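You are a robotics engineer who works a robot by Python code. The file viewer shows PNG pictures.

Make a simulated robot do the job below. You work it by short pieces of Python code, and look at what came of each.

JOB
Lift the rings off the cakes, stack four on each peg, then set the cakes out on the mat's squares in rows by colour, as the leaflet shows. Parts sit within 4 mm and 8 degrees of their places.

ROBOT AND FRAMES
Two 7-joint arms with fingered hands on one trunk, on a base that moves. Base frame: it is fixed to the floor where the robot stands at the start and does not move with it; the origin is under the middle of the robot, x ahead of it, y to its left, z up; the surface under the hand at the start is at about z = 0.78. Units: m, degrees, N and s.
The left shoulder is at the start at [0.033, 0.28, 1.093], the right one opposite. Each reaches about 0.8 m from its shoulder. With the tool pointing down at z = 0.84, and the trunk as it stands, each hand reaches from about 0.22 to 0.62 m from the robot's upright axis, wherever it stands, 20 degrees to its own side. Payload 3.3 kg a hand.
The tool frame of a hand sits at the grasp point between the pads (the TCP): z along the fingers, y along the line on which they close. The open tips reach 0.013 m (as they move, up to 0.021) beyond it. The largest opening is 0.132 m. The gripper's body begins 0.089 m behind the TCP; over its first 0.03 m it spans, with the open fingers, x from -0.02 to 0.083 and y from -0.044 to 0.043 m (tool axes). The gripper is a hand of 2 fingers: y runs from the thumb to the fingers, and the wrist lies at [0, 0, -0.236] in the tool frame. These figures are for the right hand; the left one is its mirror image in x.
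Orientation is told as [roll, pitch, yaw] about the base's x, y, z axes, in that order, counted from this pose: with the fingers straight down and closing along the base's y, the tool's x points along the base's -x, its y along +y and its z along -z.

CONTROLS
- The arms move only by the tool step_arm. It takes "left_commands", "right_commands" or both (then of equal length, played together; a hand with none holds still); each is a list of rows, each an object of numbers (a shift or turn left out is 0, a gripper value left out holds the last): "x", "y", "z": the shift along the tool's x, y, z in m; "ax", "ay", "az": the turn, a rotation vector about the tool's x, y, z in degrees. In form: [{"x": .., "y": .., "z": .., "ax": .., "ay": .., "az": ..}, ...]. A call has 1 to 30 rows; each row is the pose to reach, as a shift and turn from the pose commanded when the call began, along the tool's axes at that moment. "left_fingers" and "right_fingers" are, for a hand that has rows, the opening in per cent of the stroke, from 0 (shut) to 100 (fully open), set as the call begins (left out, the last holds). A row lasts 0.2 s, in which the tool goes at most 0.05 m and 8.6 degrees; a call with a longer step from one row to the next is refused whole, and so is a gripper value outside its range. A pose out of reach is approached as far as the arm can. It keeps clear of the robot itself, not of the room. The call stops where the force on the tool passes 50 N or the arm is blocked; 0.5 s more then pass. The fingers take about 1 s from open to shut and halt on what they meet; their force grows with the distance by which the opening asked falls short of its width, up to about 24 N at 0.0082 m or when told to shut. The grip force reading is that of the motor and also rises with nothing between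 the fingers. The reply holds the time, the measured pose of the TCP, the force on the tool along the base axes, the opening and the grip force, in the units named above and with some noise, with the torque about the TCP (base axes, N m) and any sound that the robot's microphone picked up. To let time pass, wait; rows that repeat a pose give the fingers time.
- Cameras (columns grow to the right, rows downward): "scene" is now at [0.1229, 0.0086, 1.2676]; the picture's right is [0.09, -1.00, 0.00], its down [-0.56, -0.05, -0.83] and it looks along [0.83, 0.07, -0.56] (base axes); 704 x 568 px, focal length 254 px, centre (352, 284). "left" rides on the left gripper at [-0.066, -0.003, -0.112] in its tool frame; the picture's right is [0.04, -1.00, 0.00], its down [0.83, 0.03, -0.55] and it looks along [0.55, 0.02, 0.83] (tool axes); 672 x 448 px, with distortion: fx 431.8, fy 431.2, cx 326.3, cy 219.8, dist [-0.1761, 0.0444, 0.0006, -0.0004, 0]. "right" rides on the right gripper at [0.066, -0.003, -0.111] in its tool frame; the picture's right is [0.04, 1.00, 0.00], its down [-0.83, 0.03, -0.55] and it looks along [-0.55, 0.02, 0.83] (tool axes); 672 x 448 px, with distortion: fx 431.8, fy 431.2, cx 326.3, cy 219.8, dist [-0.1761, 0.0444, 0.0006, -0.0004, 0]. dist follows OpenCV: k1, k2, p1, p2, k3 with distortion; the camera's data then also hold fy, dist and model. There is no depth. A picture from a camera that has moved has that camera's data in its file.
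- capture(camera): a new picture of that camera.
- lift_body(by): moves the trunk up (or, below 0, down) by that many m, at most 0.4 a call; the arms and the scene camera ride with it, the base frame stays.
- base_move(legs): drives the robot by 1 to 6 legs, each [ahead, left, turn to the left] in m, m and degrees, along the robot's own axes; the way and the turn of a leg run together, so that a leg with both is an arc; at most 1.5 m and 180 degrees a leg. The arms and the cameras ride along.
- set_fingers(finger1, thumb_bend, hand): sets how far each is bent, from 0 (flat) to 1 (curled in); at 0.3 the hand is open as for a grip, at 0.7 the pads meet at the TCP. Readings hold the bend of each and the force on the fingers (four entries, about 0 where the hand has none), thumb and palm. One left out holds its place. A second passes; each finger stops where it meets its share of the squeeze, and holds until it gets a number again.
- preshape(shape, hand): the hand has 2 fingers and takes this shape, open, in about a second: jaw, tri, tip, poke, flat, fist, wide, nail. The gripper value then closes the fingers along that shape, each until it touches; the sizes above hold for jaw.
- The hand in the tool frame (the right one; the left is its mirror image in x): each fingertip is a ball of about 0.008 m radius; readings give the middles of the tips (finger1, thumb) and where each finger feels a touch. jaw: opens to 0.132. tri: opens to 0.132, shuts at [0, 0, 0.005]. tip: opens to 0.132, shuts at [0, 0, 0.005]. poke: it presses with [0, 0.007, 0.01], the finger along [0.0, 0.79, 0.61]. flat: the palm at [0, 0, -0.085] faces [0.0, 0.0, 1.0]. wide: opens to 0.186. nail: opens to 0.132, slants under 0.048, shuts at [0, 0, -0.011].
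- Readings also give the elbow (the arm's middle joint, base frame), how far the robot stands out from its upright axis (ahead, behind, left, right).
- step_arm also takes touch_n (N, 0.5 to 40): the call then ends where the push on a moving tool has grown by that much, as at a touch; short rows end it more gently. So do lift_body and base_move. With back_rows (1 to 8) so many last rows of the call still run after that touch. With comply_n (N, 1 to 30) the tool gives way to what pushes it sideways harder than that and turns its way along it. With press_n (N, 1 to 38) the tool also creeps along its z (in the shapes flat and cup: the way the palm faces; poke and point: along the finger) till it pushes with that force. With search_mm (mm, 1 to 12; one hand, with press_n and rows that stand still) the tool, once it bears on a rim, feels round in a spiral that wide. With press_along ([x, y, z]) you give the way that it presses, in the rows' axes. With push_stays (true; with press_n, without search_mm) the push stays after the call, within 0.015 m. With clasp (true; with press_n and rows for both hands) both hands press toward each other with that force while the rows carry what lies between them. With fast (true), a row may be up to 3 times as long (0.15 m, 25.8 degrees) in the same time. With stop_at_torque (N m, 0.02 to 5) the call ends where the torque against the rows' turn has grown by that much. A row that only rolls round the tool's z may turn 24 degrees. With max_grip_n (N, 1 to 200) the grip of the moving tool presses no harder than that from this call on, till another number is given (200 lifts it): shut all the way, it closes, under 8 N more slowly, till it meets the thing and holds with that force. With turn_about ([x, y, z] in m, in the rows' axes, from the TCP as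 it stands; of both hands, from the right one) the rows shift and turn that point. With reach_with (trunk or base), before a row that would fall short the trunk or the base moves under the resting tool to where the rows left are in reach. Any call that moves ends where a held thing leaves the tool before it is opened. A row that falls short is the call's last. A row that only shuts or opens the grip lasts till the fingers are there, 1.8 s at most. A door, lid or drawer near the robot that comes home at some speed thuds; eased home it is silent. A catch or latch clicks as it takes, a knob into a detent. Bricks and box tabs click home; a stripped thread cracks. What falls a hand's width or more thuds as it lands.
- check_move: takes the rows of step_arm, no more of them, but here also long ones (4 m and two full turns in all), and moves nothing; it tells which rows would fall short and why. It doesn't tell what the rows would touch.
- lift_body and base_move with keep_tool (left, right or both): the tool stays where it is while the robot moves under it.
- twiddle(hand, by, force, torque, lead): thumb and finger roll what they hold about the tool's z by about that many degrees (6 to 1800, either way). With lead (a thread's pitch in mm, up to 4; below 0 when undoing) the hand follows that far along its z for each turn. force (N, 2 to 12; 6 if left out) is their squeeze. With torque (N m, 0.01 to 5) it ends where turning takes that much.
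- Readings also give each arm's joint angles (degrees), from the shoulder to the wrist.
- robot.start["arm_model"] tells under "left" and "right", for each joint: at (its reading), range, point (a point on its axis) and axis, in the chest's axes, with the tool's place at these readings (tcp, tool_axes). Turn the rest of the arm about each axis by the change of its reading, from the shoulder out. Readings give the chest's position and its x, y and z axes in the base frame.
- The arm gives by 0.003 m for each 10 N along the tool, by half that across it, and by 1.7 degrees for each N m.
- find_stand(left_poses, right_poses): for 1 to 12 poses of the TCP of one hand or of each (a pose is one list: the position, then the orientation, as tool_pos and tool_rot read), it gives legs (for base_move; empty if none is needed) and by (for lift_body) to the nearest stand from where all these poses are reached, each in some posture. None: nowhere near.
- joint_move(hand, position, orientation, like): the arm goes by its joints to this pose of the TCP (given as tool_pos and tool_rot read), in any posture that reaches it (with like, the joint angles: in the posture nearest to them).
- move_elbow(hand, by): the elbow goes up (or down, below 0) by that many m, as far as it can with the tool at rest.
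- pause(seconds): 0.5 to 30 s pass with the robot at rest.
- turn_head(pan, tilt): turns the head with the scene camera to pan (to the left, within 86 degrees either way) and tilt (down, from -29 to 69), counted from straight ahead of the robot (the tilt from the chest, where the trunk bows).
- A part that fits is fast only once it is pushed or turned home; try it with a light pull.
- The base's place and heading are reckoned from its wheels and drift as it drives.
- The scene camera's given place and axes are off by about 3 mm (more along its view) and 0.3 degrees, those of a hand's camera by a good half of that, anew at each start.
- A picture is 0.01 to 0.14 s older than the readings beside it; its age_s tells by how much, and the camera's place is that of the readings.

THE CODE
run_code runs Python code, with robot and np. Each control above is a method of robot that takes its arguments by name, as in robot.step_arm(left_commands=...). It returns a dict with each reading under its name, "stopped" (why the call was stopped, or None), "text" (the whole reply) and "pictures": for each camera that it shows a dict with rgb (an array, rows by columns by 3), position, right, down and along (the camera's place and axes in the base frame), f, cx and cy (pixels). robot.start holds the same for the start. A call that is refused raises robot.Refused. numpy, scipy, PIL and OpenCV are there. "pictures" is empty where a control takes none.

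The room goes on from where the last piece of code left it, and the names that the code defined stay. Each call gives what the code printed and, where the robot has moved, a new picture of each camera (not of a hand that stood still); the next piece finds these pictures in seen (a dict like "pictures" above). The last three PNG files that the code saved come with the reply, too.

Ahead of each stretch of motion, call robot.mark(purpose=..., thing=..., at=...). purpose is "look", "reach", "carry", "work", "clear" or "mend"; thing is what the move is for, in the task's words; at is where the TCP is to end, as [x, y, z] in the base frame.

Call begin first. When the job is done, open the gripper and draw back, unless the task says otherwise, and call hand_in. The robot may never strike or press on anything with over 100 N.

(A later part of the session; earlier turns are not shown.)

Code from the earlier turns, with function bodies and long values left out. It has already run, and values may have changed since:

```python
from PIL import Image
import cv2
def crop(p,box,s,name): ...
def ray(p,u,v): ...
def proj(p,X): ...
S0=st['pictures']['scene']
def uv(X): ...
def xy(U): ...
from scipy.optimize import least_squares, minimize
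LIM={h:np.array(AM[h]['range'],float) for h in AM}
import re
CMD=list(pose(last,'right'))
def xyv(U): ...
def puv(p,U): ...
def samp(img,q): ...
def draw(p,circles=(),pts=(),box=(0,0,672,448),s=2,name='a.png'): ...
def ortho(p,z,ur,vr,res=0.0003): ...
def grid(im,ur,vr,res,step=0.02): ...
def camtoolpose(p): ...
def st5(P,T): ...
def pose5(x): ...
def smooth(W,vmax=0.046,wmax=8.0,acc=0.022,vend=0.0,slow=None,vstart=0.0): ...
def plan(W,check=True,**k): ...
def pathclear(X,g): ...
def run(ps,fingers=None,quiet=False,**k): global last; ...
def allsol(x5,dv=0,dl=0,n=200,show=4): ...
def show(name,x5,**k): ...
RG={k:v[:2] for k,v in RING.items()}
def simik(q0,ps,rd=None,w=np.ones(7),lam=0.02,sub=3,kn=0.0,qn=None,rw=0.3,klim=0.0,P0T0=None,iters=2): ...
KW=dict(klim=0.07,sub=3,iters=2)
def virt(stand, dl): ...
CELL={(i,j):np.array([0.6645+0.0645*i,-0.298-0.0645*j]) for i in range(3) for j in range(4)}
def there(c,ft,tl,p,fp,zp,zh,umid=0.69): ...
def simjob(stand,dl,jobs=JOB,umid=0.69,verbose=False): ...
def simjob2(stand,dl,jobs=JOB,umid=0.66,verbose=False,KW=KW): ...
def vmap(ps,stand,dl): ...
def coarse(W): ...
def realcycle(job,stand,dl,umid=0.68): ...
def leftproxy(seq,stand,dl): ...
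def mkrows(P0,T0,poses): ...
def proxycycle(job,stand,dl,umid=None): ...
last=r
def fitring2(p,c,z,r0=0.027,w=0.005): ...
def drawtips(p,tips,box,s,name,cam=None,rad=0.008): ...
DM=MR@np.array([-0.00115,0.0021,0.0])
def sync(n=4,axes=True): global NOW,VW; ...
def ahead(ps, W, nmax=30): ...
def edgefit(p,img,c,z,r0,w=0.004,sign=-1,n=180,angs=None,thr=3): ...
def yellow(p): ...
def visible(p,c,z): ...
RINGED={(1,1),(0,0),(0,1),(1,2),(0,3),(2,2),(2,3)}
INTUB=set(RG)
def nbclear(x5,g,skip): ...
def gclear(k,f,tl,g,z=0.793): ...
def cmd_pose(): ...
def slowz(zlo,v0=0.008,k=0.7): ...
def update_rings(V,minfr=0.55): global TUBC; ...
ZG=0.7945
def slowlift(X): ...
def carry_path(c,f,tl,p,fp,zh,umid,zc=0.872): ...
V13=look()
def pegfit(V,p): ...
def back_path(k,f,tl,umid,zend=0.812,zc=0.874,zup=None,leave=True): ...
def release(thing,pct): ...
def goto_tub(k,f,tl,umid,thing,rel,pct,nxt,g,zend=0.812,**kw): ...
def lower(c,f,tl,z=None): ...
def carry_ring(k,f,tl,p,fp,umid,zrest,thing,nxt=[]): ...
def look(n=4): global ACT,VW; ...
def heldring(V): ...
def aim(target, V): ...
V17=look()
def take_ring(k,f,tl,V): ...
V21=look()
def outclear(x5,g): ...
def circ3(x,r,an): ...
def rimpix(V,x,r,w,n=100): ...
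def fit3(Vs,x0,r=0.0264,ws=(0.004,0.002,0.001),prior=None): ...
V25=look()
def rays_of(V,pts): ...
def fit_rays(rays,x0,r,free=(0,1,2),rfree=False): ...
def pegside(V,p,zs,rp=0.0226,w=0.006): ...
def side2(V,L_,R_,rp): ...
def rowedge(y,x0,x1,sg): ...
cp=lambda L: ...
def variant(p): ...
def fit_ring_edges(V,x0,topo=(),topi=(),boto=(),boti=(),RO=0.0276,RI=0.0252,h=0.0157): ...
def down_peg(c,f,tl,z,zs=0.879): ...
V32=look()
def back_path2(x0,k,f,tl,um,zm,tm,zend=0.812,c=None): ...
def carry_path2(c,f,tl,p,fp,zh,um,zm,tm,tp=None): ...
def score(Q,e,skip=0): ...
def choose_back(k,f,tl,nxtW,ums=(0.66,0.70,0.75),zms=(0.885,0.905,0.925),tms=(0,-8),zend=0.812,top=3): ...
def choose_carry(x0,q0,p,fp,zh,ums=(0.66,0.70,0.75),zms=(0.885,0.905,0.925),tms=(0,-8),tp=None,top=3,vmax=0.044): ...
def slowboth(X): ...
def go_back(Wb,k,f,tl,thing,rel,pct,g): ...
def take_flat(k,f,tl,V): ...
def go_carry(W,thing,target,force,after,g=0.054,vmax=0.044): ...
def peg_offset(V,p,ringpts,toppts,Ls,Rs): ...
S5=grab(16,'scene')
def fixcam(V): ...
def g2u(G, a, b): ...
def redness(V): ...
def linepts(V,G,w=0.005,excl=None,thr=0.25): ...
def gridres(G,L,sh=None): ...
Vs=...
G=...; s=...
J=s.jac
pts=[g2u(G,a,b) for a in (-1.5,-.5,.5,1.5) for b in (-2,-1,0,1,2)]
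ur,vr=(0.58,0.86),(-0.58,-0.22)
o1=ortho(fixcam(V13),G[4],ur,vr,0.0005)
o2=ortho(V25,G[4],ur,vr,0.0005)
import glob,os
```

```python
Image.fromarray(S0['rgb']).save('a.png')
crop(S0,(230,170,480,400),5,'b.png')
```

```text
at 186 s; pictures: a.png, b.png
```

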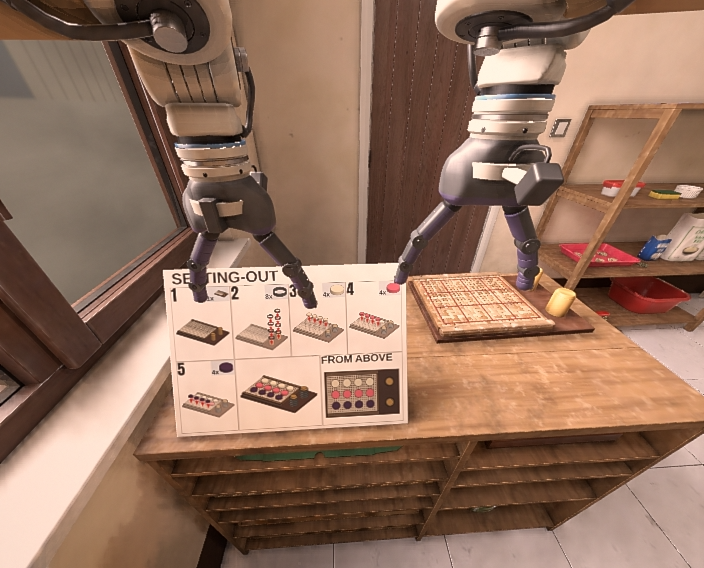

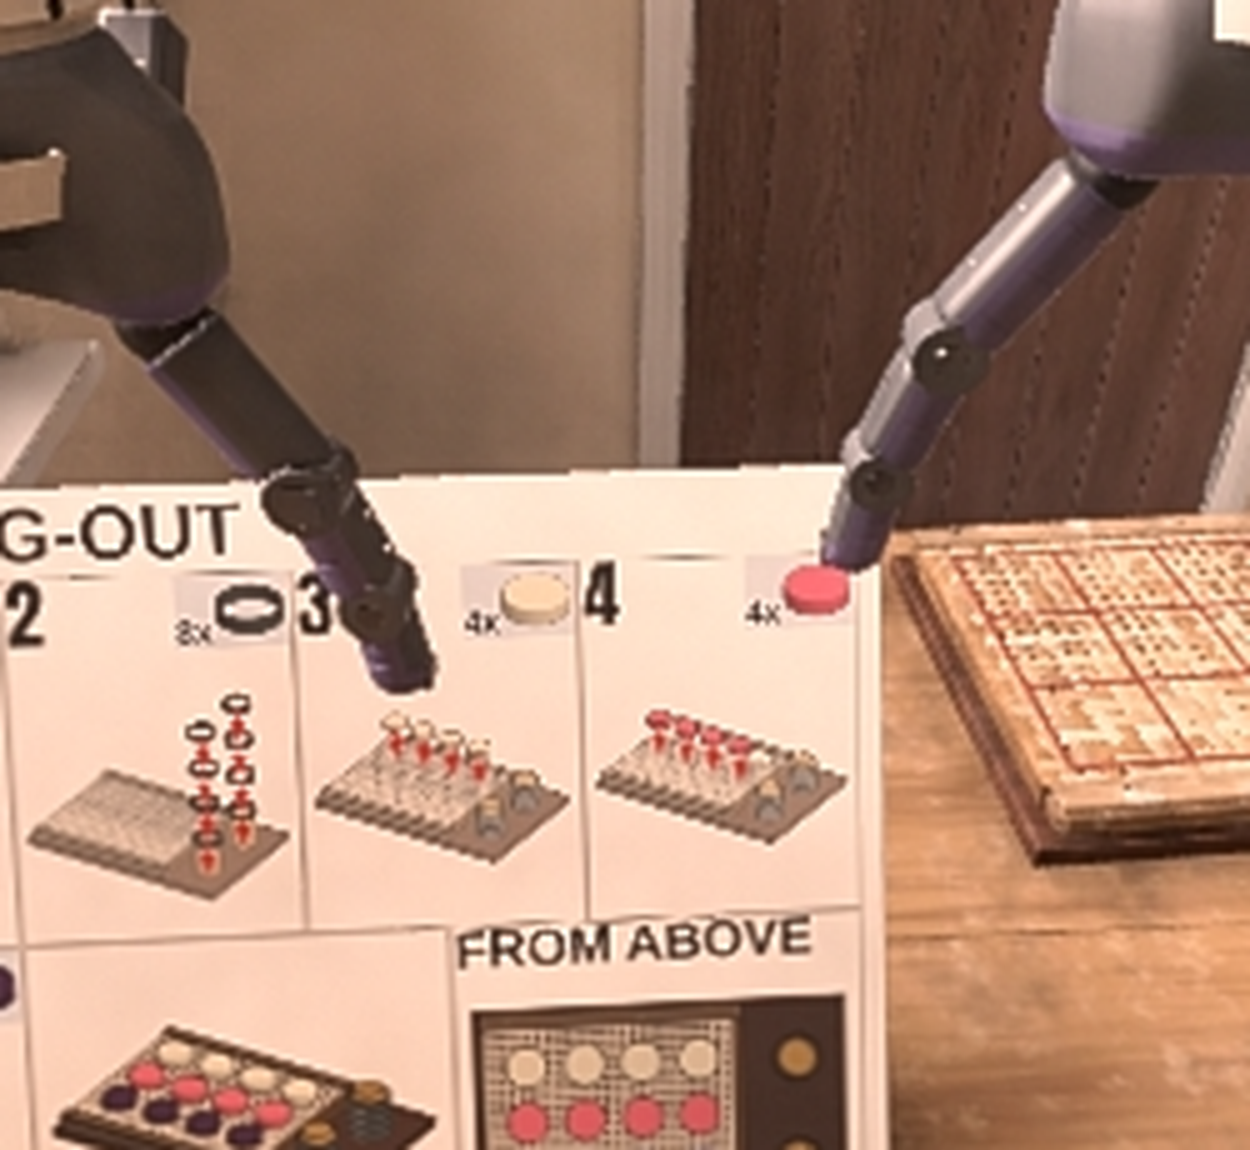

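```python
from scipy.spatial import ConvexHull
def bluefeat(V):
    im=cv2.GaussianBlur(V['rgb'].astype(float),(0,0),0.8);r_,g_,b_=im.transpose(2,0,1)
    return (1.5*(g_-r_)+(b_-r_))/(im.mean(2)+20)
FM=np.zeros((448,672),np.uint8)
cv2.fillPoly(FM,[np.array([(0,448),(0,255),(60,222),(120,185),(160,165),(190,143),(225,148),(243,180),(222,215),(215,255),(140,315),(195,448)]),np.array([(490,448),(520,300),(478,245),(440,220),(418,185),(432,155),(465,153),(500,175),(555,190),(560,215),(600,245),(645,270),(640,448)])],1)
def sil(V,x,Rc,h,n=120,bev=0.003):
    an=np.linspace(0,2*np.pi,n,endpoint=False);C=np.c_[np.cos(an),np.sin(an)]
    U=np.concatenate([np.c_[x[:2]+C*rr,np.full(n,x[2]+zz)] for rr,zz in ((Rc,0.0015),(Rc,h-bev),(Rc-bev*0.6,h))])
    return puv(V,U)
def cake_edges(V,x,Rc,h,wpx=12,thr=0.13):
    q=sil(V,x,Rc,h);hv=q[ConvexHull(q).vertices];hv=np.r_[hv,hv[:1]];s=np.r_[0,np.cumsum(np.linalg.norm(np.diff(hv,axis=0),axis=1))];ss=np.linspace(0,s[-1],160,endpoint=False)
    P=np.c_[np.interp(ss,s,hv[:,0]),np.interp(ss,s,hv[:,1])];T=np.roll(P,-1,0)-np.roll(P,1,0);N=np.c_[T[:,1],-T[:,0]];N/=np.linalg.norm(N,axis=1)[:,None]
    N*=np.sign(((P-P.mean(0))*N).sum(1))[:,None];Fb=bluefeat(V);o=np.arange(-wpx,wpx+0.1,0.5);out=[]
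    for p_,n_ in zip(P,N):
        qq=p_+o[:,None]*n_;I=samp(Fb,qq)
        if np.isnan(I).any() or (samp(FM.astype(float),qq)>0.1).any(): continue
        out_l=np.median(I[-5:]);in_l=np.median(I[:8])
        if out_l<thr or out_l-in_l<0.08: continue
        t_=in_l+0.6*(out_l-in_l);m=I>t_;cost=np.r_[0,np.cumsum(m)]+np.r_[np.cumsum((~m)[::-1])[::-1],0];i=int(np.argmin(cost))
        if 0<i<len(o): out.append(np.r_[p_+(o[i]-0.25)*n_,n_])
    return np.array(out).reshape(-1,4)
def silres(V,E,x,Rc,h):
    q=sil(V,x,Rc,h);sc=np.linalg.norm(uv(V['position'])-x[:3])/431
    return ((E[:,:2]*E[:,2:]).sum(1)-(E[:,2:]@q.T).max(1))*sc
def fitcake(V,c,Rc=0.0235,h=0.0125,z=0.7845,free_r=False,ws=(16,11,9)):
    x=np.r_[c,Rc]
    for w in ws:
        E=cake_edges(V,np.r_[x[:2],z],x[2],h,w)
        if len(E)<15: return None
        s=least_squares(lambda y:np.r_[silres(V,E,np.r_[y[:2],z],y[2],h),(y[2]-Rc)*(0.1 if free_r else 30)],x,loss='soft_l1',f_scale=0.0007,x_scale=0.001);x=s.x
    return x,len(E),np.abs(s.fun).mean(),E
obs={}
for n in ['V19','V20','V29','V30','V33','V34','V37','V38','V41','V42','V11','V12','V15','V16']:
    V=fixcam(globals()[n]);num=int(n[1:])
    bare={(1,0),(2,1),(0,2),(1,3)}|{(2,0)}|({(2,2)} if num>12 else set())|({(2,3)} if num>16 else set())|({(1,1)} if num>20 else set())|({(0,0)} if num>30 else set())|({(0,3)} if num>34 else set())|({(1,2)} if num>38 else set())
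    for kk in bare:
        U=np.r_[RG[kk],0.79];dd=xy(U)-V['position']
        if dd@V['along']<0.03: continue
        q=puv(V,U)[0]
        if not(30<q[0]<640 and 10<q[1]<430) or FM[int(q[1]),int(q[0])]: continue
        o=fitcake(V,RG[kk],free_r=True)
        if o and o[1]>70: obs.setdefault(kk,[]).append((n,o));print(n,kk,((o[0][:2]-RG[kk])*1000).round(1),'R',round(o[0][2]*1000,1),o[1],round(o[2]*1000,2))
```

```text
V19 (0, 2) [-3.2  1.6] R 24.5 160 1.06
V19 (2, 1) [-0.7  0. ] R 24.2 93 0.77
V19 (2, 2) [1.9 0.3] R 23.7 116 0.78
V19 (1, 0) [-1.1 -1.8] R 25.0 97 0.69
V20 (0, 2) [-2.6  1.2] R 24.4 125 0.83
V20 (2, 1) [-0.7 -0.1] R 24.1 93 0.71
V20 (1, 0) [-0.8 -1.6] R 24.8 99 0.68
V29 (1, 0) [-2.2  0.4] R 24.4 86 0.6
V30 (1, 0) [-1.9  2.3] R 23.7 117 0.88
V33 (0, 2) [-2.   2.4] R 24.2 93 0.75
V34 (0, 2) [0.1 1.2] R 24.0 113 0.77
V34 (1, 3) [0.3 4.1] R 23.3 98 0.57
V37 (1, 1) [-1.   1.3] R 24.0 89 0.64
V37 (0, 3) [-1.5  2.5] R 24.8 160 0.47
V37 (2, 3) [1.7 0.8] R 24.2 127 0.82
V38 (1, 1) [-2.9  1.5] R 24.4 111 0.72
V38 (0, 3) [-4.1  3.5] R 25.2 160 0.41
V38 (0, 2) [-4.1  2.6] R 24.2 90 0.64
V38 (2, 2) [-0.1  1.8] R 24.1 84 0.6
V41 (1, 2) [-2.2  1.7] R 24.0 112 0.89
V41 (0, 0) [-3.4 -3.5] R 23.9 101 0.83
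V42 (1, 2) [-3.5  2. ] R 23.0 78 0.67
V42 (0, 0) [-3.2 -3.1] R 24.2 117 0.68
V42 (1, 1) [-2.9  2.4] R 23.7 88 0.51
V11 (2, 1) [-1.4 -1.5] R 24.6 106 0.83
V11 (1, 3) [-1.7  2.8] R 23.6 88 0.81
V12 (2, 1) [-1.2 -0.7] R 24.6 85 0.88
V15 (2, 2) [-0.1 -0.5] R 23.9 124 0.81
V15 (1, 3) [-1.8  1.8] R 23.0 88 0.91
V16 (2, 2) [-1.  -0.3] R 23.8 98 0.84
V16 (1, 3) [-1.6  1. ] R 21.9 79 0.7
at 186 s; pictures: none, as the robot has not moved
```

```python
RG0={k_:v.copy() for k_,v in RG.items()}
for kk,l in obs.items(): RG[kk]=np.average([o[0][:2] for n,o in l],0,[o[1] for n,o in l])
COL={'cream':[(1,0),(1,1),(0,2),(2,3)],'pink':[(0,0),(0,3),(1,2),(2,1)],'purple':[(0,1),(1,3),(2,0),(2,2)]}
print({k_:v.round(4).tolist() for k_,v in RG.items()},RINGED)
keep=set(INTUB)
for col in COL:
    for kk in COL[col]:
        print(col,kk)
        for f_ in (129,219,309):
            print('   ',f_,' '.join('%d:%.0f/%.0f/%.0f'%(t_,*gclear(kk,f_,t_,0.058)) for t_ in (-22,-15,-8,0,8,15,22)))
    for kk in COL[col]: INTUB.discard(kk) if isinstance(INTUB,set) else INTUB.remove(kk)
INTUB=set(keep)
```

```text
{(2, 0): [0.7951, 0.0475], (1, 1): [0.7356, 0.1196], (0, 0): [0.6632, 0.0597], (0, 1): [0.6724, 0.1237], (1, 2): [0.7435, 0.1851], (0, 3): [0.6848, 0.259], (2, 2): [0.8093, 0.1764], (2, 3): [0.817, 0.2432], (1, 0): [0.7306, 0.0535], (2, 1): [0.8026, 0.1109], (0, 2): [0.6782, 0.1913], (1, 3): [0.7504, 0.2491]} set()
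cream (1, 0)
    129 -22:3/7/9 -15:1/6/11 -8:-0/4/12 0:-6/-1/12 8:-11/-6/10 15:-16/-11/9 22:-20/-16/7
    219 -22:-21/-16/10 -15:-16/-11/12 -8:-11/-7/13 0:-6/-2/13 8:-1/3/11 15:1/5/9 22:2/7/8
    309 -22:-20/-16/7 -15:-16/-11/9 -8:-11/-6/10 0:-6/-1/12 8:-0/4/12 15:1/6/11 22:3/7/9
cream (1, 1)
    129 -22:39/44/5 -15:44/48/7 -8:48/53/8 0:50/58/10 8:35/58/11 15:21/53/12 22:8/49/10
    219 -22:40/44/8 -15:44/49/9 -8:49/53/11 0:50/58/13 8:35/58/12 15:21/54/10 22:8/49/9
    309 -22:44/49/10 -15:49/53/12 -8:53/58/11 0:47/58/10 8:32/53/8 15:18/48/7 22:4/44/5
cream (0, 2)
    129 -22:-25/-20/10 -15:-20/-16/12 -8:-16/-11/13 0:-11/-6/13 8:-6/-1/11 15:-3/1/10 22:-1/3/8
    219 -22:-25/-20/9 -15:-20/-15/10 -8:-15/-11/12 0:-10/-6/14 8:-5/-1/12 15:-2/2/10 22:-1/4/9
    309 -22:-1/3/8 -15:-3/1/10 -8:-6/-1/11 0:-11/-6/13 8:-16/-11/13 15:-20/-16/12 22:-25/-20/10
cream (2, 3)
    129 -22:-24/-20/9 -15:-20/-16/10 -8:-17/-15/12 0:-15/-14/14 8:-18/-15/12 15:-21/-18/10 22:-25/-21/9
    219 -22:-1/4/10 -15:-2/2/12 -8:-5/-0/13 0:-10/-6/15 8:-15/-11/16 15:-20/-15/16 22:-24/-20/16
    309 -22:-25/-21/9 -15:-21/-18/10 -8:-18/-15/12 0:-15/-14/14 8:-17/-15/12 15:-20/-16/10 22:-24/-20/9
pink (0, 0)
    129 -22:-27/-23/6 -15:-23/-19/8 -8:-19/-16/9 0:-16/-14/11 8:-15/-14/12 15:-18/-15/13 22:-22/-18/13
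    219 -22:-27/-22/15 -15:-22/-17/15 -8:-17/-13/15 0:-12/-8/15 8:-7/-3/13 15:-5/-0/11 22:-3/1/9
    309 -22:-22/-18/13 -15:-18/-15/13 -8:-15/-14/12 0:-16/-14/11 8:-19/-16/9 15:-23/-19/8 22:-27/-23/6
pink (0, 3)
    129 -22:-26/-21/17 -15:-21/-17/17 -8:-16/-12/17 0:-11/-7/16 8:-6/-2/14 15:-4/0/12 22:-3/2/11
    219 -22:-26/-22/14 -15:-22/-18/14 -8:-19/-17/14 0:-17/-16/12 8:-20/-17/10 15:-23/-19/8 22:-27/-23/7
    309 -22:-3/2/11 -15:-4/0/12 -8:-6/-2/14 0:-11/-7/16 8:-16/-12/17 15:-21/-17/17 22:-26/-21/17
pink (1, 2)
    129 -22:41/45/8 -15:45/50/9 -8:50/54/11 0:49/59/13 8:34/56/13 15:20/52/12 22:7/47/10
    219 -22:41/46/14 -15:46/50/14 -8:50/55/14 0:49/60/13 8:34/55/11 15:20/51/9 22:6/46/8
    309 -22:43/47/10 -15:47/52/12 -8:52/56/13 0:48/59/13 8:33/54/11 15:19/50/9 22:5/45/8
pink (2, 1)
    129 -22:0/4/9 -15:-2/3/10 -8:-4/0/12 0:-9/-5/12 8:-14/-10/10 15:-19/-14/8 22:-23/-19/7
    219 -22:1/5/8 -15:-1/4/9 -8:-3/1/11 0:-8/-4/13 8:-14/-9/12 15:-18/-14/10 22:-23/-18/8
    309 -22:-23/-19/7 -15:-19/-14/8 -8:-14/-10/10 0:-9/-5/12 8:-4/0/12 15:-2/3/10 22:0/4/9
purple (0, 1)
    129 -22:-24/-20/59 -15:-20/-15/62 -8:-15/-11/65 0:-10/-6/65 8:-5/-0/64 15:-2/2/61 22:-1/4/51
    219 -22:-24/-19/67 -15:-19/-14/66 -8:-14/-10/65 0:-9/-5/63 8:-4/0/62 15:-2/3/59 22:-0/4/51
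    309 -22:-1/4/58 -15:-2/2/61 -8:-5/-0/64 0:-10/-6/65 8:-15/-11/65 15:-20/-15/62 22:-24/-20/59
purple (1, 3)
    129 -22:-22/-18/68 -15:-18/-13/68 -8:-13/-9/68 0:-8/-4/66 8:-3/2/65 15:-1/4/62 22:1/5/51
    219 -22:0/5/15 -15:-1/3/15 -8:-3/1/15 0:-8/-4/15 8:-14/-9/15 15:-18/-14/15 22:-23/-18/15
    309 -22:1/5/59 -15:-1/4/62 -8:-3/2/65 0:-8/-4/66 8:-13/-9/68 15:-18/-13/68 22:-22/-18/68
purple (2, 0)
    129 -22:2/6/54 -15:-0/4/59 -8:-3/2/62 0:-8/-4/64 8:-13/-8/67 15:-18/-13/69 22:-22/-18/70
    219 -22:-20/-16/56 -15:-16/-12/59 -8:-13/-10/62 0:-11/-10/63 8:-14/-11/63 15:-18/-14/60 22:-22/-17/54
    309 -22:-22/-18/70 -15:-18/-13/69 -8:-13/-8/67 0:-8/-4/64 8:-3/2/62 15:-0/4/59 22:2/6/51
purple (2, 2)
    129 -22:-0/4/58 -15:-2/3/61 -8:-4/0/64 0:-9/-5/64 8:-14/-10/62 15:-19/-14/59 22:-24/-19/54
    219 -22:0/5/15 -15:-1/3/15 -8:-4/1/15 0:-9/-4/15 8:-14/-10/15 15:-19/-14/15 22:-23/-19/15
    309 -22:-24/-19/54 -15:-19/-14/59 -8:-14/-10/62 0:-9/-5/64 8:-4/0/64 15:-2/3/61 22:-0/4/51
at 186 s; pictures: none, as the robot has not moved
```

```python
CAND={}
for col in COL:
    for kk in COL[col]:
        l=[]
        for f_ in range(100,330,5):
            for t_ in (-27,-22,-16,-10,0,10,16,22,27):
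                a,b,c_=gclear(kk,f_,t_,0.057)
                if a>=3.5 and b>=6 and c_>=4.5: l.append((f_,t_,a,b,c_))
        CAND[kk]=l
        d_={}
        for f_,t_,*_r in l: d_.setdefault(t_,[]).append(f_)
        print(col,kk,{t_:(v if len(v)<9 else (v[0],'..',v[-1],len(v))) for t_,v in sorted(d_.items())})
    for kk in COL[col]: INTUB.discard(kk)
INTUB=set(keep)
for kk,f_,t_ in (((0,0),219,27),((0,3),129,27),((2,3),219,-27)):
    print(kk,[(ff,gclear(kk,ff,t_,0.057)) for ff in range(f_-9,f_+10,3)])
    sv=RG[kk];RG[kk]=RG0[kk];print('  as for the ring',gclear(kk,f_,t_,0.062));RG[kk]=sv
```

```text
cream (1, 0) {-27: [125, 130], -22: [125], -16: [125], -10: [120], 10: [225, 300], 16: [225, 305], 22: [305], 27: [305]}
cream (1, 1) {-27: [130, 220, 305, 310, 315], -22: [130, 220, 305, 310, 315], -16: (130, '..', 315, 9), -10: (125, '..', 320, 11), 0: (125, '..', 320, 13), 10: (120, '..', 315, 12), 16: (120, '..', 315, 9), 22: [125, 130, 135, 215, 220, 310], 27: [220]}
cream (0, 2) {-27: [315], -10: [320], 10: [140], 27: [135]}
cream (2, 3) {}
pink (0, 0) {}
pink (0, 3) {}
pink (1, 2) {-27: (110, '..', 320, 16), -22: (110, '..', 320, 16), -16: (115, '..', 320, 14), -10: (115, '..', 320, 16), 0: (115, '..', 320, 17), 10: (120, '..', 315, 14), 16: (125, '..', 310, 10), 22: (125, '..', 310, 11), 27: [125]}
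pink (2, 1) {-22: [215], -10: [210]}
purple (0, 1) {-27: [175, 315, 320, 325], -22: [170, 175, 180, 315, 320, 325], -16: (160, '..', 325, 9), -10: (155, '..', 325, 11), 0: (145, '..', 325, 13), 10: (140, '..', 210, 15), 16: (140, '..', 210, 15), 22: (135, '..', 210, 16), 27: (135, '..', 215, 17)}
purple (1, 3) {-27: (225, '..', 305, 17), -22: (225, '..', 305, 17), -16: (100, '..', 300, 16), -10: (100, '..', 300, 17), 0: (100, '..', 295, 17), 10: (100, '..', 285, 14), 16: (100, '..', 280, 12), 22: (100, '..', 270, 10), 27: [100, 105, 110, 115, 120, 125]}
purple (2, 0) {-27: [130], 27: [310]}
purple (2, 2) {-27: (135, '..', 215, 17), -22: (135, '..', 210, 16), -16: (140, '..', 210, 15), -10: (140, '..', 210, 15), 0: (145, '..', 325, 13), 10: (155, '..', 325, 11), 16: (160, '..', 325, 9), 22: [165, 170, 175, 180, 315, 320, 325], 27: [315, 320, 325]}
(0, 0) [(210, (np.float64(-2.0), np.float64(1.6), np.float64(1.6))), (213, (np.float64(-0.3), np.float64(3.5), np.float64(4.0))), (216, (np.float64(0.6), np.float64(4.4), np.float64(6.2))), (219, (np.float64(-1.5), np.float64(2.6), np.float64(8.2))), (222, (np.float64(-3.5), np.float64(0.5), np.float64(7.4))), (225, (np.float64(-5.4), np.float64(-1.6), np.float64(4.5))), (228, (np.float64(-7.2), np.float64(-3.5), np.float64(2.0)))]
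  as for the ring (np.float64(0.4), np.float64(4.2), np.float64(4.2))
(0, 3) [(120, (np.float64(-5.7), np.float64(-2.1), np.float64(2.9))), (123, (np.float64(-3.9), np.float64(-0.1), np.float64(5.6))), (126, (np.float64(-2.1), np.float64(1.9), np.float64(7.8))), (129, (np.float64(-1.3), np.float64(2.8), np.float64(9.6))), (132, (np.float64(-3.3), np.float64(0.7), np.float64(7.3))), (135, (np.float64(-5.2), np.float64(-1.4), np.float64(4.5))), (138, (np.float64(-7.0), np.float64(-3.3), np.float64(2.0)))]
  as for the ring (np.float64(0.3), np.float64(3.9), np.float64(5.6))
(2, 3) [(210, (np.float64(-4.6), np.float64(-1.0), np.float64(1.8))), (213, (np.float64(-2.9), np.float64(0.9), np.float64(4.2))), (216, (np.float64(-1.0), np.float64(3.0), np.float64(7.0))), (219, (np.float64(0.6), np.float64(4.8), np.float64(9.0))), (222, (np.float64(-1.4), np.float64(2.7), np.float64(7.0))), (225, (np.float64(-3.3), np.float64(0.6), np.float64(4.3))), (228, (np.float64(-5.0), np.float64(-1.4), np.float64(1.8)))]
  as for the ring (np.float64(0.8), np.float64(4.6), np.float64(7.3))
at 186 s; pictures: none, as the robot has not moved
```

```python
import time,itertools
ZH=0.839;ZP=0.8245
def carry_path3(c,f,tl,p,fp,um,zm,tm,zh=ZH):
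    g=lambda s:f+(fp-f)*s
    v0=c[1]-(0.04 if c[1]>0.09 else 0.025);ve=p[1]+0.022
    W=[(*c,0.836,f,tl),(c[0]+(um-c[0])*0.12,v0,0.87+(zm-0.875)*0.2,g(0.015),tl)]
    for s in (0.28,0.64): W.append((um+s**2*(p[0]-um)+(1-s)**2*0.6*(c[0]-um),v0+(ve-v0)*s,zm-(0.004 if s>0.5 else 0),g(s),tl+tm))
    return W+[(p[0]+(um-p[0])*0.05,ve,0.860,g(0.985),tl),(*p,zh,fp,tl)]
def legB(x0,q0,k_,f_,t_,ums=(0.67,0.74),zms=(0.885,0.91),tms=(0,)):
    x0=np.array(x0,float);out=[]
    for um,zm,tm in itertools.product(ums,zms,tms):
        W=back_path2(x0,k_,f_,t_,um,zm,tm);X=smooth([x0]+W,slow=slowboth)
        Q,e=simik(q0,[pose5(x) for x in list(X)+[[*RG[k_],ZG,f_,t_]]],**KW)
        out.append((score(Q,e,2)-(zm-0.885)*60-abs(tm)*0.15-abs(um-0.72)*10,(um,zm,tm),W,Q[-1],len(X),np.abs(np.diff(Q,axis=0)).sum()))
        if out[-1][0]>17: break
    return max(out,key=lambda a:a[0])
def legC(x0,q0,p,fp,ums=(0.67,0.74),zms=(0.885,0.91),tms=(0,)):
    x0=np.array(x0,float);out=[]
    for um,zm,tm in itertools.product(ums,zms,tms):
        W=carry_path3(x0[:2],x0[3],x0[4],p,fp,um,zm,tm);X=smooth([x0]+W,slow=slowlift,vmax=0.044)
        Q,e=simik(q0,[pose5(x) for x in list(X)+[[*p,ZP,fp,x0[4]]]],**KW)
        out.append((score(Q,e,5)-(zm-0.885)*60-abs(tm)*0.15-abs(um-0.72)*10,(um,zm,tm),W,Q[-1],len(X),np.abs(np.diff(Q,axis=0)).sum()))
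        if out[-1][0]>17: break
    return max(out,key=lambda a:a[0])
t0=time.time();x0=st5(*CMD);q0=last['right_joint angles']
for kk,f_,t_ in (((1,1),219,10),((1,1),219,0),((1,1),130,10),((1,1),130,0),((1,0),225,10),((1,0),225,16),((0,2),140,10),((0,2),138,16),((2,3),219,-27)):
    b=legB(x0,q0,kk,f_,t_);print(kk,f_,t_,'back',round(b[0],1),b[1],b[3].round(),b[4],round(b[5]))
    for fp in (137,182,227):
        c_=legC([*RG[kk],ZG,f_,t_],b[3],CELL[2,3],fp);print('      ',fp,round(c_[0],1),c_[1],c_[3].round(),c_[4],round(c_[5]))
print(time.time()-t0,LIM['right'].T)
```

```text
(1, 1) 219 10 back -8.8 (0.74, 0.885, 0) [  67.   97. -147.   72.   -0.   21.   -4.] 23 574
       137 -2.3 (0.67, 0.885, 0) [  81.    9. -115.   66.  -70.   -4.  145.] 20 698
       182 1.5 (0.67, 0.885, 0) [  78.   17. -108.   79.  -68.  -18.  102.] 20 610
       227 6.3 (0.67, 0.885, 0) [ 71.  27. -97.  85. -66. -23.  49.] 20 513
(1, 1) 219 0 back 7.8 (0.74, 0.885, 0) [  66.   93. -137.   69.  -20.   21.   -8.] 23 505
       137 6.2 (0.67, 0.885, 0) [  78.   19. -107.   70.  -67.   -4.  137.] 20 521
       182 6.4 (0.67, 0.885, 0) [  79.   18. -108.   71.  -66.   -4.   93.] 20 482
       227 6.4 (0.67, 0.885, 0) [  79.   18. -109.   71.  -65.   -3.   48.] 20 443
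(1, 1) 130 10 back 7.7 (0.67, 0.885, 0) [  72.   99. -137.   82.  -23.    0.   80.] 23 463
       137 2.1 (0.67, 0.885, 0) [  82.    8. -119.   67.  -68.   -2.  146.] 20 468
       182 4.9 (0.67, 0.885, 0) [  81.   16. -114.   80.  -65.  -14.  105.] 20 403
       227 10.2 (0.67, 0.885, 0) [  76.   26. -106.   86.  -61.  -19.   53.] 21 363
(1, 1) 130 0 back 5.8 (0.67, 0.885, 0) [  68.   94. -139.   69.  -20.   21.   81.] 23 482
       137 6.7 (0.67, 0.885, 0) [  79.   18. -108.   71.  -66.   -3.  138.] 20 442
       182 6.6 (0.67, 0.885, 0) [  80.   18. -110.   71.  -65.   -3.   93.] 20 408
       227 6.3 (0.67, 0.885, 0) [  80.   18. -111.   71.  -64.   -2.   49.] 21 411
(1, 0) 225 10 back 6.4 (0.74, 0.885, 0) [  72.   99. -138.   83.  -15.   12.  -14.] 21 484
       137 0.7 (0.67, 0.885, 0) [  81.    8. -116.   66.  -70.   -4.  145.] 19 584
       182 6.7 (0.67, 0.885, 0) [  79.   17. -110.   80.  -67.  -16.  103.] 19 497
       227 12.2 (0.67, 0.885, 0) [  74.   26. -102.   86.  -63.  -21.   51.] 19 405
(1, 0) 225 16 back -3.0 (0.74, 0.885, 0) [  77.  102. -147.   83.   -4.   14.  -14.] 21 525
       137 -4.8 (0.67, 0.885, 0) [  82.    1. -122.   62.  -71.   -2.  149.] 19 687
       182 3.4 (0.67, 0.885, 0) [  79.   14. -113.   83.  -68.  -23.  110.] 19 574
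       227 13.8 (0.67, 0.885, 0) [ 70.  30. -98.  93. -62. -31.  50.] 19 445
(0, 2) 140 10 back 3.5 (0.67, 0.885, 0) [  40.   83. -134.   48.    5.   27.   89.] 24 597
       137 -0.4 (0.67, 0.885, 0) [  82.    8. -118.   67.  -68.   -3.  146.] 22 638
       182 1.0 (0.67, 0.885, 0) [  80.   17. -112.   80.  -66.  -16.  104.] 22 569
       227 6.1 (0.67, 0.885, 0) [  73.   27. -100.   86.  -64.  -22.   50.] 22 501
(0, 2) 138 16 back 3.5 (0.67, 0.885, 0) [  52.   87. -139.   59.   -1.   13.   85.] 24 559
       137 -0.6 (0.67, 0.885, 0) [  83.    1. -124.   63.  -70.   -0.  150.] 22 639
       182 -0.3 (0.67, 0.885, 0) [  81.   13. -117.   83.  -66.  -21.  111.] 22 560
       227 9.1 (0.67, 0.885, 0) [ 70.  30. -97.  92. -62. -32.  50.] 22 456
(2, 3) 219 -27 back 2.1 (0.74, 0.885, 0) [  29.   76. -124.   40.  -28.   39.   -8.] 26 614
       137 -1.8 (0.67, 0.885, 0) [  72.   34. -102.   67.  -50.   18.  120.] 24 606
       182 -3.4 (0.67, 0.885, 0) [  76.    2. -147.   26.  -44.   66.   87.] 24 638
       227 -119.0 (0.67, 0.885, 0) [  84.   -4. -147.   42.  -48.   58.   57.] 24 632
13.79223895072937 [[ -66.  -23. -147.    2.  -84. -115. -172.]
 [ 170.  147.  147.  144.   84.  115.  172.]]
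at 186 s; pictures: none, as the robot has not moved
```

```python
OPT={(1,0):[(225,10),(228,8)],(1,1):[(219,0),(175,0),(135,5)],(0,2):[(140,10),(140,16),(175,10)],(2,3):[(219,-27),(219,-22)],
     (1,2):[(130,10),(130,0),(219,0)],(2,1):[(210,-10),(180,0),(150,-5)],(0,0):[(216,27)],(0,3):[(128,27)],
     (0,1):[(150,10),(180,10),(200,5)],(2,2):[(145,0),(180,0),(145,10)],(1,3):[(110,16),(105,10),(120,22)],(2,0):[(130,-27),(310,27),(130,-20)]}
SEQ=[((1,0),(2,3)),((1,1),(2,2)),((0,2),(2,1)),((2,3),(2,0)),((2,1),(1,3)),((0,0),(1,2)),((1,2),(1,1)),((0,3),(1,0)),((0,1),(0,3)),((2,2),(0,2)),((1,3),(0,1)),((2,0),(0,0))]
def chain(SEQ,x0,q0,verbose=True):
    global INTUB
    keep=set(INTUB);res=[]
    for kk,cell in SEQ:
        best=None
        for f_,t_ in OPT[kk]:
            gc=gclear(kk,f_,t_,0.057);b=legB(x0,q0,kk,f_,t_)
            for fp in ((137,227) if f_<280 else (227,317)):
                c_=legC([*RG[kk],ZG,f_,t_],b[3],CELL[cell],fp)
                sc=min(b[0],c_[0])+0.3*max(b[0],c_[0])-(b[5]+c_[5])*0.01+min(0,gc[1]-6)+min(0,gc[2]-4)
                if verbose: print('   ',kk,f_,t_,fp,[float(a) for a in gc],'b %.0f c %.0f sum %.0f -> %.1f'%(b[0],c_[0],b[5]+c_[5],sc))
                if best is None or sc>best[0]: best=(sc,kk,cell,f_,t_,fp,b,c_)
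        res.append(best);print(best[1:6],best[6][1],best[6][3].round(),best[7][1],best[7][3].round())
        x0=[*CELL[cell],ZP,best[5],best[4]];q0=best[7][3];INTUB.discard(kk)
    INTUB=keep;return res
t0=time.time();RES=chain(SEQ,st5(*CMD),last['right_joint angles']);print(time.time()-t0)
```

```text
(1, 0) 225 10 137 [3.9, 8.6, 6.6] b 6 c 1 sum 1068 -> -8.1
    (1, 0) 225 10 227 [3.9, 8.6, 6.6] b 6 c 12 sum 889 -> 1.1
    (1, 0) 228 8 137 [5.5, 10.2, 5.4] b 9 c 2 sum 1029 -> -5.2
    (1, 0) 228 8 227 [5.5, 10.2, 5.4] b 9 c 12 sum 871 -> 3.7
((1, 0), (2, 3), 228, 8, 227) (0.74, 0.885, 0) [  71.   98. -135.   82.  -18.   12.  -16.] (0.67, 0.885, 0) [  76.   25. -104.   83.  -63.  -17.   51.]
    (1, 1) 219 0 137 [49.8, 58.4, 13.5] b 6 c 6 sum 933 -> -1.6
    (1, 1) 219 0 227 [49.8, 58.4, 13.5] b 6 c 7 sum 852 -> -0.6
    (1, 1) 175 0 137 [47.1, 47.1, -5.8] b 5 c 7 sum 864 -> -11.2
    (1, 1) 175 0 227 [47.1, 47.1, -5.8] b 5 c 7 sum 784 -> -10.5
    (1, 1) 135 5 137 [39.0, 57.9, 10.0] b 4 c 5 sum 803 -> -2.2
    (1, 1) 135 5 227 [39.0, 57.9, 10.0] b 4 c 10 sum 723 -> -0.0
((1, 1), (2, 2), 135, 5, 227) (0.74, 0.885, 0) [  78.   98. -142.   76.  -25.   10.   73.] (0.67, 0.885, 0) [  76.   36. -105.   94.  -64.  -17.   51.]
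    (0, 2) 140 10 137 [3.6, 8.3, 5.3] b 1 c -0 sum 1102 -> -11.2
    (0, 2) 140 10 227 [3.6, 8.3, 5.3] b 1 c 10 sum 934 -> -5.7
    (0, 2) 140 16 137 [5.2, 9.9, 3.8] b -2 c -2 sum 1045 -> -12.7
    (0, 2) 140 16 227 [5.2, 9.9, 3.8] b -2 c 18 sum 859 -> -5.0
    (0, 2) 175 10 137 [30.3, 30.3, -5.1] b -13 c -5 sum 1348 -> -37.0
    (0, 2) 175 10 227 [30.3, 30.3, -5.1] b -13 c 1 sum 1204 -> -33.7
((0, 2), (2, 1), 140, 16, 227) (0.74, 0.885, 0) [  53.   87. -142.   59.    1.   13.   84.] (0.67, 0.885, 0) [ 56.  56. -87. 114. -59. -39.  40.]
    (2, 3) 219 -27 137 [0.6, 4.8, 9.0] b 13 c -4 sum 969 -> -10.8
    (2, 3) 219 -27 227 [0.6, 4.8, 9.0] b 13 c -2 sum 926 -> -8.9
    (2, 3) 219 -22 137 [-0.5, 3.8, 10.1] b 17 c 2 sum 907 -> -4.4
    (2, 3) 219 -22 227 [-0.5, 3.8, 10.1] b 17 c -6 sum 962 -> -12.5
((2, 3), (2, 0), 219, -22, 137) (0.74, 0.885, 0) [  23.   81. -118.   46.  -21.   36.   -6.] (0.74, 0.885, 0) [ 52.  67. -79.  93. -60.   6. 105.]
    (2, 1) 210 -10 137 [4.3, 9.0, 4.6] b 9 c 4 sum 816 -> -1.6
    (2, 1) 210 -10 227 [4.3, 9.0, 4.6] b 9 c -15 sum 932 -> -21.7
    (2, 1) 180 0 137 [27.4, 28.7, -7.3] b 15 c 1 sum 859 -> -13.9
    (2, 1) 180 0 227 [27.4, 28.7, -7.3] b 15 c 1 sum 802 -> -13.6
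    (2, 1) 150 -5 137 [11.8, 16.2, -1.3] b 19 c 3 sum 799 -> -4.3
    (2, 1) 150 -5 227 [11.8, 16.2, -1.3] b 19 c -2 sum 836 -> -9.7
((2, 1), (1, 3), 210, -10, 137) (0.74, 0.885, 0) [  46.   95. -116.   81.  -30.   12.    3.] (0.74, 0.885, 0) [  75.   20. -102.   44.  -65.   11.  111.]
    (0, 0) 216 27 137 [0.6, 4.4, 6.2] b -5 c -17 sum 1418 -> -34.6
    (0, 0) 216 27 227 [0.6, 4.4, 6.2] b -5 c -1 sum 1169 -> -19.1
((0, 0), (1, 2), 216, 27, 227) (0.67, 0.885, 0) [ 133.  123. -147.   61.  -45.   11.  -48.] (0.67, 0.91, 0) [  80.   47. -123.  103.  -29.  -34.   38.]
    (1, 2) 130 10 137 [29.8, 55.6, 13.1] b -5 c 13 sum 796 -> -8.9
    (1, 2) 130 10 227 [29.8, 55.6, 13.1] b -5 c 15 sum 748 -> -7.6
    (1, 2) 130 0 137 [48.9, 60.0, 11.8] b -8 c 0 sum 1053 -> -18.0
    (1, 2) 130 0 227 [48.9, 60.0, 11.8] b -8 c -0 sum 1105 -> -18.6
    (1, 2) 219 0 137 [48.6, 59.9, 12.7] b -7 c 1 sum 1199 -> -18.4
    (1, 2) 219 0 227 [48.6, 59.9, 12.7] b -7 c 0 sum 1098 -> -17.8
((1, 2), (1, 1), 130, 10, 227) (0.67, 0.91, 0) [ 116.  117. -147.   63.  -48.   -2.   45.] (0.74, 0.885, 0) [  81.   50. -116.   97.  -50.  -16.   38.]
    (0, 3) 128 27 137 [-0.8, 3.3, 9.1] b -3 c -1 sum 1010 -> -15.6
    (0, 3) 128 27 227 [-0.8, 3.3, 9.1] b -3 c 2 sum 933 -> -14.1
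((0, 3), (1, 0), 128, 27, 227) (0.74, 0.91, 0) [ 138.  123. -145.   45.  -39.  -19.   19.] (0.74, 0.91, 0) [  78.   72. -130.  113.  -14.  -31.   14.]
    (0, 1) 150 10 137 [12.5, 16.5, 64.6] b 13 c -20 sum 998 -> -26.2
    (0, 1) 150 10 227 [12.5, 16.5, 64.6] b 13 c 15 sum 794 -> 9.4
    (0, 1) 180 10 137 [28.0, 28.0, 68.2] b 7 c -20 sum 1068 -> -28.3
    (0, 1) 180 10 227 [28.0, 28.0, 68.2] b 7 c 14 sum 818 -> 3.4
    (0, 1) 200 5 137 [10.1, 14.5, 71.8] b 15 c -16 sum 1113 -> -22.2
    (0, 1) 200 5 227 [10.1, 14.5, 71.8] b 15 c 8 sum 931 -> 3.7
((0, 1), (0, 3), 150, 10, 227) (0.74, 0.885, 0) [  63.   89. -134.   65.  -16.   14.   65.] (0.67, 0.885, 0) [  76.   21. -104.   46.  -58.   -1.   22.]
    (2, 2) 145 0 137 [4.3, 8.2, 53.3] b -2 c 16 sum 832 -> -5.9
    (2, 2) 145 0 227 [4.3, 8.2, 53.3] b -2 c 15 sum 803 -> -5.9
    (2, 2) 180 0 137 [27.1, 28.4, 28.7] b -3 c 16 sum 905 -> -7.0
    (2, 2) 180 0 227 [27.1, 28.4, 28.7] b -3 c 16 sum 802 -> -6.1
    (2, 2) 145 10 137 [-3.6, 0.4, 50.8] b 2 c 11 sum 863 -> -8.4
    (2, 2) 145 10 227 [-3.6, 0.4, 50.8] b 2 c 18 sum 747 -> -5.3
((2, 2), (0, 2), 145, 10, 227) (0.67, 0.91, 0) [  97.  125. -142.   81.  -35.   -3.   35.] (0.67, 0.885, 0) [  79.   36. -110.   67.  -53.   -3.   27.]
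    (1, 3) 110 16 137 [14.0, 16.3, 98.3] b -3 c 7 sum 988 -> -11.1
    (1, 3) 110 16 227 [14.0, 16.3, 98.3] b -3 c 10 sum 924 -> -9.4
    (1, 3) 105 10 137 [16.6, 19.2, 111.4] b -18 c -4 sum 1138 -> -30.1
    (1, 3) 105 10 227 [16.6, 19.2, 111.4] b -18 c -4 sum 1084 -> -29.7
    (1, 3) 120 22 137 [7.5, 10.8, 80.4] b -1 c 11 sum 933 -> -6.7
    (1, 3) 120 22 227 [7.5, 10.8, 80.4] b -1 c 18 sum 833 -> -3.6
((1, 3), (0, 1), 120, 22, 227) (0.74, 0.885, 0) [ 116.  122. -146.   62.  -39.  -14.   47.] (0.67, 0.885, 0) [  80.   56. -119.   92.  -32.  -17.   25.]
    (2, 0) 130 -27 137 [3.5, 7.7, 1000.0] b 8 c 7 sum 906 -> 0.1
    (2, 0) 130 -27 227 [3.5, 7.7, 1000.0] b 8 c -133 sum 1017 -> -140.5
    (2, 0) 310 27 227 [3.5, 7.7, 1000.0] b 18 c 18 sum 988 -> 12.9
    (2, 0) 310 27 317 [3.5, 7.7, 1000.0] b 18 c 6 sum 995 -> 1.4
    (2, 0) 130 -20 137 [1.9, 6.3, 1000.0] b 6 c 12 sum 757 -> 1.5
    (2, 0) 130 -20 227 [1.9, 6.3, 1000.0] b 6 c -19 sum 953 -> -26.4
((2, 0), (0, 0), 310, 27, 227) (0.74, 0.885, 0) [  40.   84. -126.   58.   -1.   54.  -85.] (0.67, 0.885, 0) [  62.   72. -102.   99.  -24.  -20.    9.]
27.716395616531372
at 186 s; pictures: none, as the robot has not moved
```

```python
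k,f,tl=(1,0),227,10
print(gclear(k,f,tl,0.057),gclear(k,f,tl,0.062,0.812))
ob=choose_back(k,f,tl,None,ums=(0.70,0.75),zms=(0.885,0.905),tms=(0,-6))
X,ps,bad,t=plan(ob[0][2],slow=slowboth);print(len(ps),t,pathclear(X,0.062),ahead(ps,[(*RG[k],ZG,f,tl)]))
assert not bad
r=go_back(ob[0][2],k,f,tl,"first cream cake","eighth ring",47.5,0.062)
V45=look(); print(V45['act'])
o=fitcake(V45,RG[k],Rc=0.0242,free_r=True);print(o[:3],RG[k])
def showcake(V,x,z=0.7845,h=0.0125,name='a.png',box=(200,20,470,290),s=4,E=None,extra=()):
    im=np.array(Image.fromarray(V['rgb']).crop(box).resize((int((box[2]-box[0])*s),int((box[3]-box[1])*s)),Image.BICUBIC));tr=lambda q:((q+0.5-box[:2])*s-0.5)
    q=sil(V,np.r_[x[:2],z],x[2],h);hv=tr(q[ConvexHull(q).vertices]);cv2.polylines(im,[hv.round().astype(np.int32)],True,(0,255,0),1)
    if E is not None:
        for a in tr(E[:,:2]): cv2.circle(im,(int(round(a[0])),int(round(a[1]))),2,(255,255,0),-1)
    for U,col in extra:
        cv2.polylines(im,[tr(puv(V,U)).round().astype(np.int32)],False,col,1)
    Image.fromarray(im).save(name)
showcake(V45,o[0],E=o[3])
```

```text
(np.float64(5.3), np.float64(10.0), np.float64(5.3)) (np.float64(8.3), np.float64(13.1), np.float64(14.0))
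   6.3 (0.75, 0.885, 0) [  72.   99. -138.   83.  -15.   12.  -15.] 9
   6.0 (0.7, 0.885, 0) [  73.   99. -139.   83.  -15.   12.  -16.] 8
   1.8 (0.75, 0.885, -6) [  78.  100. -141.   82.  -17.   12.  -17.] 6
21 every row is in reach [0.0083 0.0131] ([], 'every row is in reach')
21 every row is in reach [0.0083 0.0131]
t 187.2 stop None at [  0.6654  -0.5996   0.852  222.0756  22.2002] err [ 1.5 -0.2 -1. ] F [0.3, 0.4, -0.7] gap 0.0627 grip 0.0 
   tips [[0.0002, 0.0392, 0.0061], [-0.0002, -0.0398, 0.0052]] ff [0.0, 0.0, 0.0, 0.1, 0.1, 0.1] q [77.8, 9.6, -104.6, 43.0, -50.8, -9.2, 33.9] chest z 1.2855
t 192.4 stop None at [  0.7305   0.0534   0.8127 226.8175  10.1   ] err [-0.1 -0.   0.7] F [0.5, 0.0, 0.4] gap 0.0628 grip 0.0 
   tips [[0.0002, 0.0392, 0.0061], [-0.0002, -0.0398, 0.0052]] ff [0.1, 0.1, 0.0, 0.1, 0.0, 0.0] q [80.5, 105.5, -134.5, 85.3, -26.7, 10.3, -22.1] chest z 1.287
[  0.7305   0.0534   0.8127 226.839   10.0667]
(array([0.7292, 0.0518, 0.0243]), 160, np.float64(0.0006033524459412757)) [0.7306 0.0535]
at 192 s; pictures: scene, right, a.png
```

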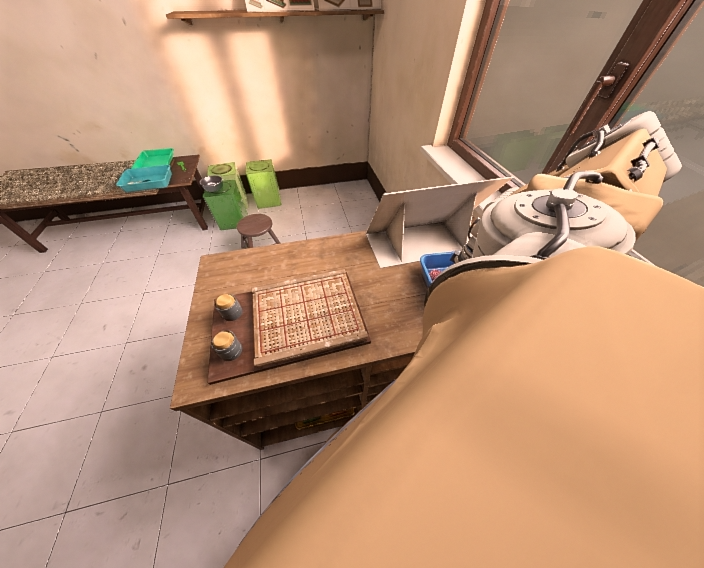

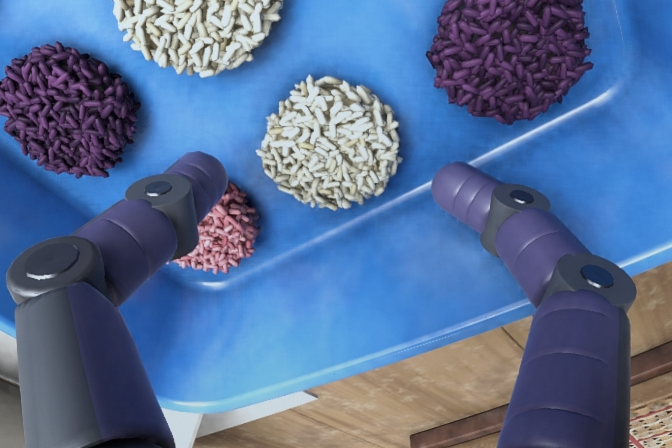

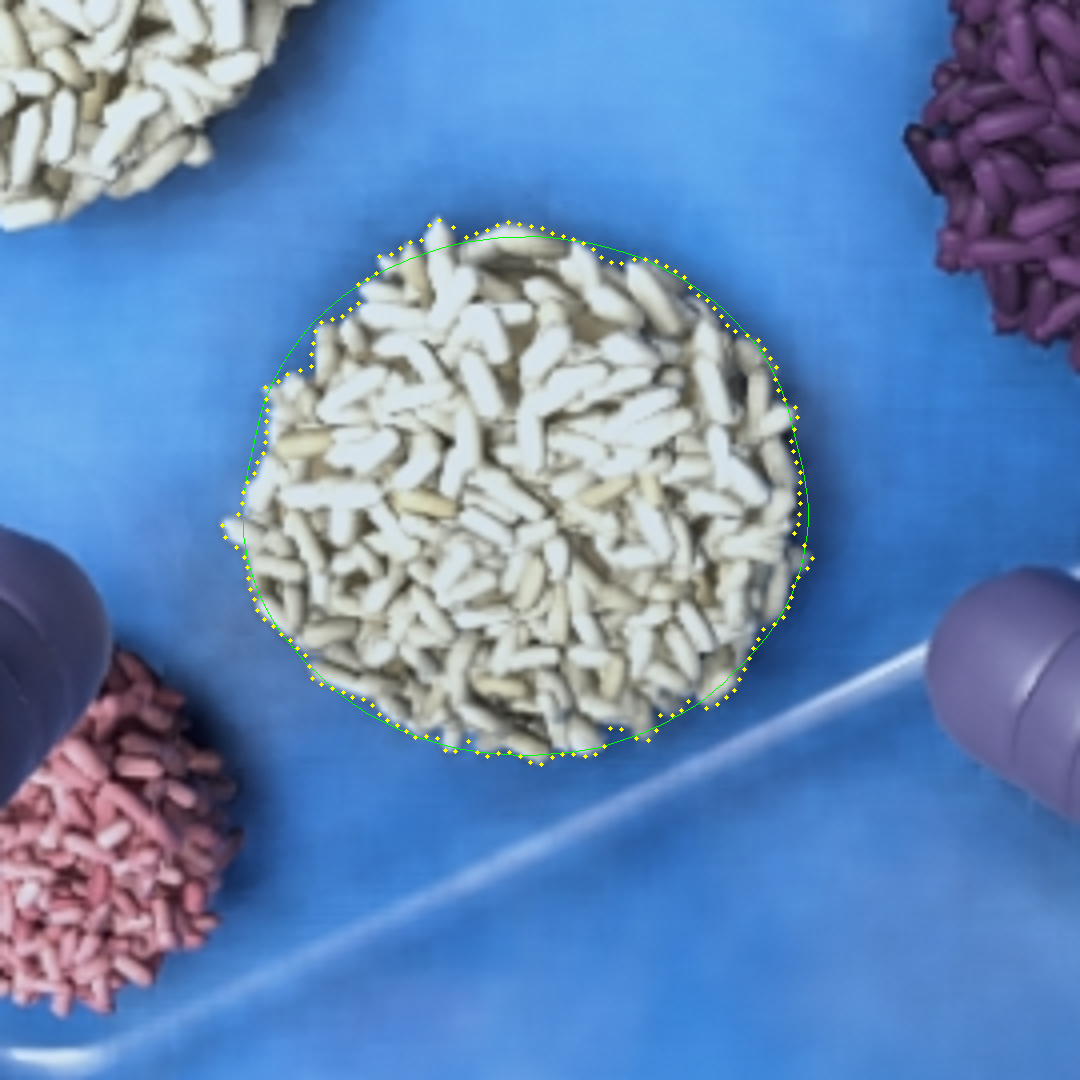

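```python
def fitcake2(V,c,z=0.7845):
    x=np.r_[c,0.024,0.0135]
    for w in (14,10):
        E=cake_edges(V,np.r_[x[:2],z],x[2],x[3],w)
        s=least_squares(lambda y:np.r_[silres(V,E,np.r_[y[:2],z],y[2],y[3])],x,loss='soft_l1',f_scale=0.0007,x_scale=0.001);x=s.x
    return x,len(E),np.abs(s.fun).mean()
print(fitcake2(V45,RG[k]))
for n,kk in (('V19',(0,2)),('V37',(0,3)),('V38',(0,3)),('V37',(2,3)),('V45',(0,1))): print(n,kk,fitcake2(globals()[n],RG[kk]),RG[kk])
```

```text
(array([0.7298, 0.0524, 0.0238, 0.0144]), 160, np.float64(0.0005947370453493725))
V19 (0, 2) (array([0.6769, 0.1915, 0.0249, 0.0115]), 160, np.float64(0.0011122818396213953)) [0.6782 0.1913]
V37 (0, 3) (array([0.6858, 0.2588, 0.025 , 0.0121]), 160, np.float64(0.00046203642455950754)) [0.6848 0.259 ]
V38 (0, 3) (array([0.6837, 0.2592, 0.025 , 0.0128]), 160, np.float64(0.0004125889177315446)) [0.6848 0.259 ]
V37 (2, 3) (array([0.8169, 0.2422, 0.0233, 0.0137]), 139, np.float64(0.0008794147788511481)) [0.817  0.2432]
V45 (0, 1) (array([0.6696, 0.1244, 0.024 , 0.0124]), 133, np.float64(0.0006452889094107527)) [0.6724 0.1237]
at 192 s; pictures: none, as the robot has not moved
```

```python
HC=0.013;RC=0.0243;ZC=0.7934
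def take_cake(k,f,tl,V,thing,pct=None,z=None):
    z=z or ZC;c=aim(RG[k],V);x0=st5(*CMD);dz=-0.5*(V['act'][2]-x0[2])
    X,ps,bad,t=plan([(*c,min(0.805,x0[2]-0.004),f,tl),(*c,z+dz,f,tl)],vmax=0.008);assert not bad,t
    robot.mark(purpose="reach",thing=thing,at=list(ps[-1][0]))
    run(ps,fingers=pct);V=look();o=fitcake(V,RG[k],RC,HC,free_r=True);d=(o[0][:2]-V['act'][:2])*1000
    fw=np.array([np.cos(np.radians(f)),np.sin(np.radians(f))]);print(o[:3],'fwd %.1f left %.1f ball over floor %.1f'%(d@fw,d@[-fw[1],fw[0]],(V['act'][2]-0.7845)*1000))
    showcake(V,o[0],h=HC,E=o[3]);V['cake']=np.r_[o[0][:2],0.7845];V['R']=o[0][2];return V
RG[k]=np.array([0.7298,0.0524])
V46=take_cake(k,f,tl,V45,"first cream cake",44)
```

```text
t 193.4 stop None at [  0.7312   0.0523   0.7938 226.7175  10.1   ] err [ 1.3 -0.1  0.7] F [0.2, 0.8, 0.4] gap 0.0574 grip 0.2 
   tips [[0.0002, 0.0351, 0.0054], [0.0004, -0.0364, 0.0053]] ff [0.0, 0.1, 0.0, 0.0, 0.0, 0.1] q [76.6, 99.1, -141.7, 82.4, -15.1, 12.0, -15.7] chest z 1.2889
(array([0.7302, 0.0546, 0.0241]), 153, np.float64(0.0005759256628496832)) fwd -1.0 left -2.3 ball over floor 9.3
at 193 s; pictures: scene, right, a.png
```

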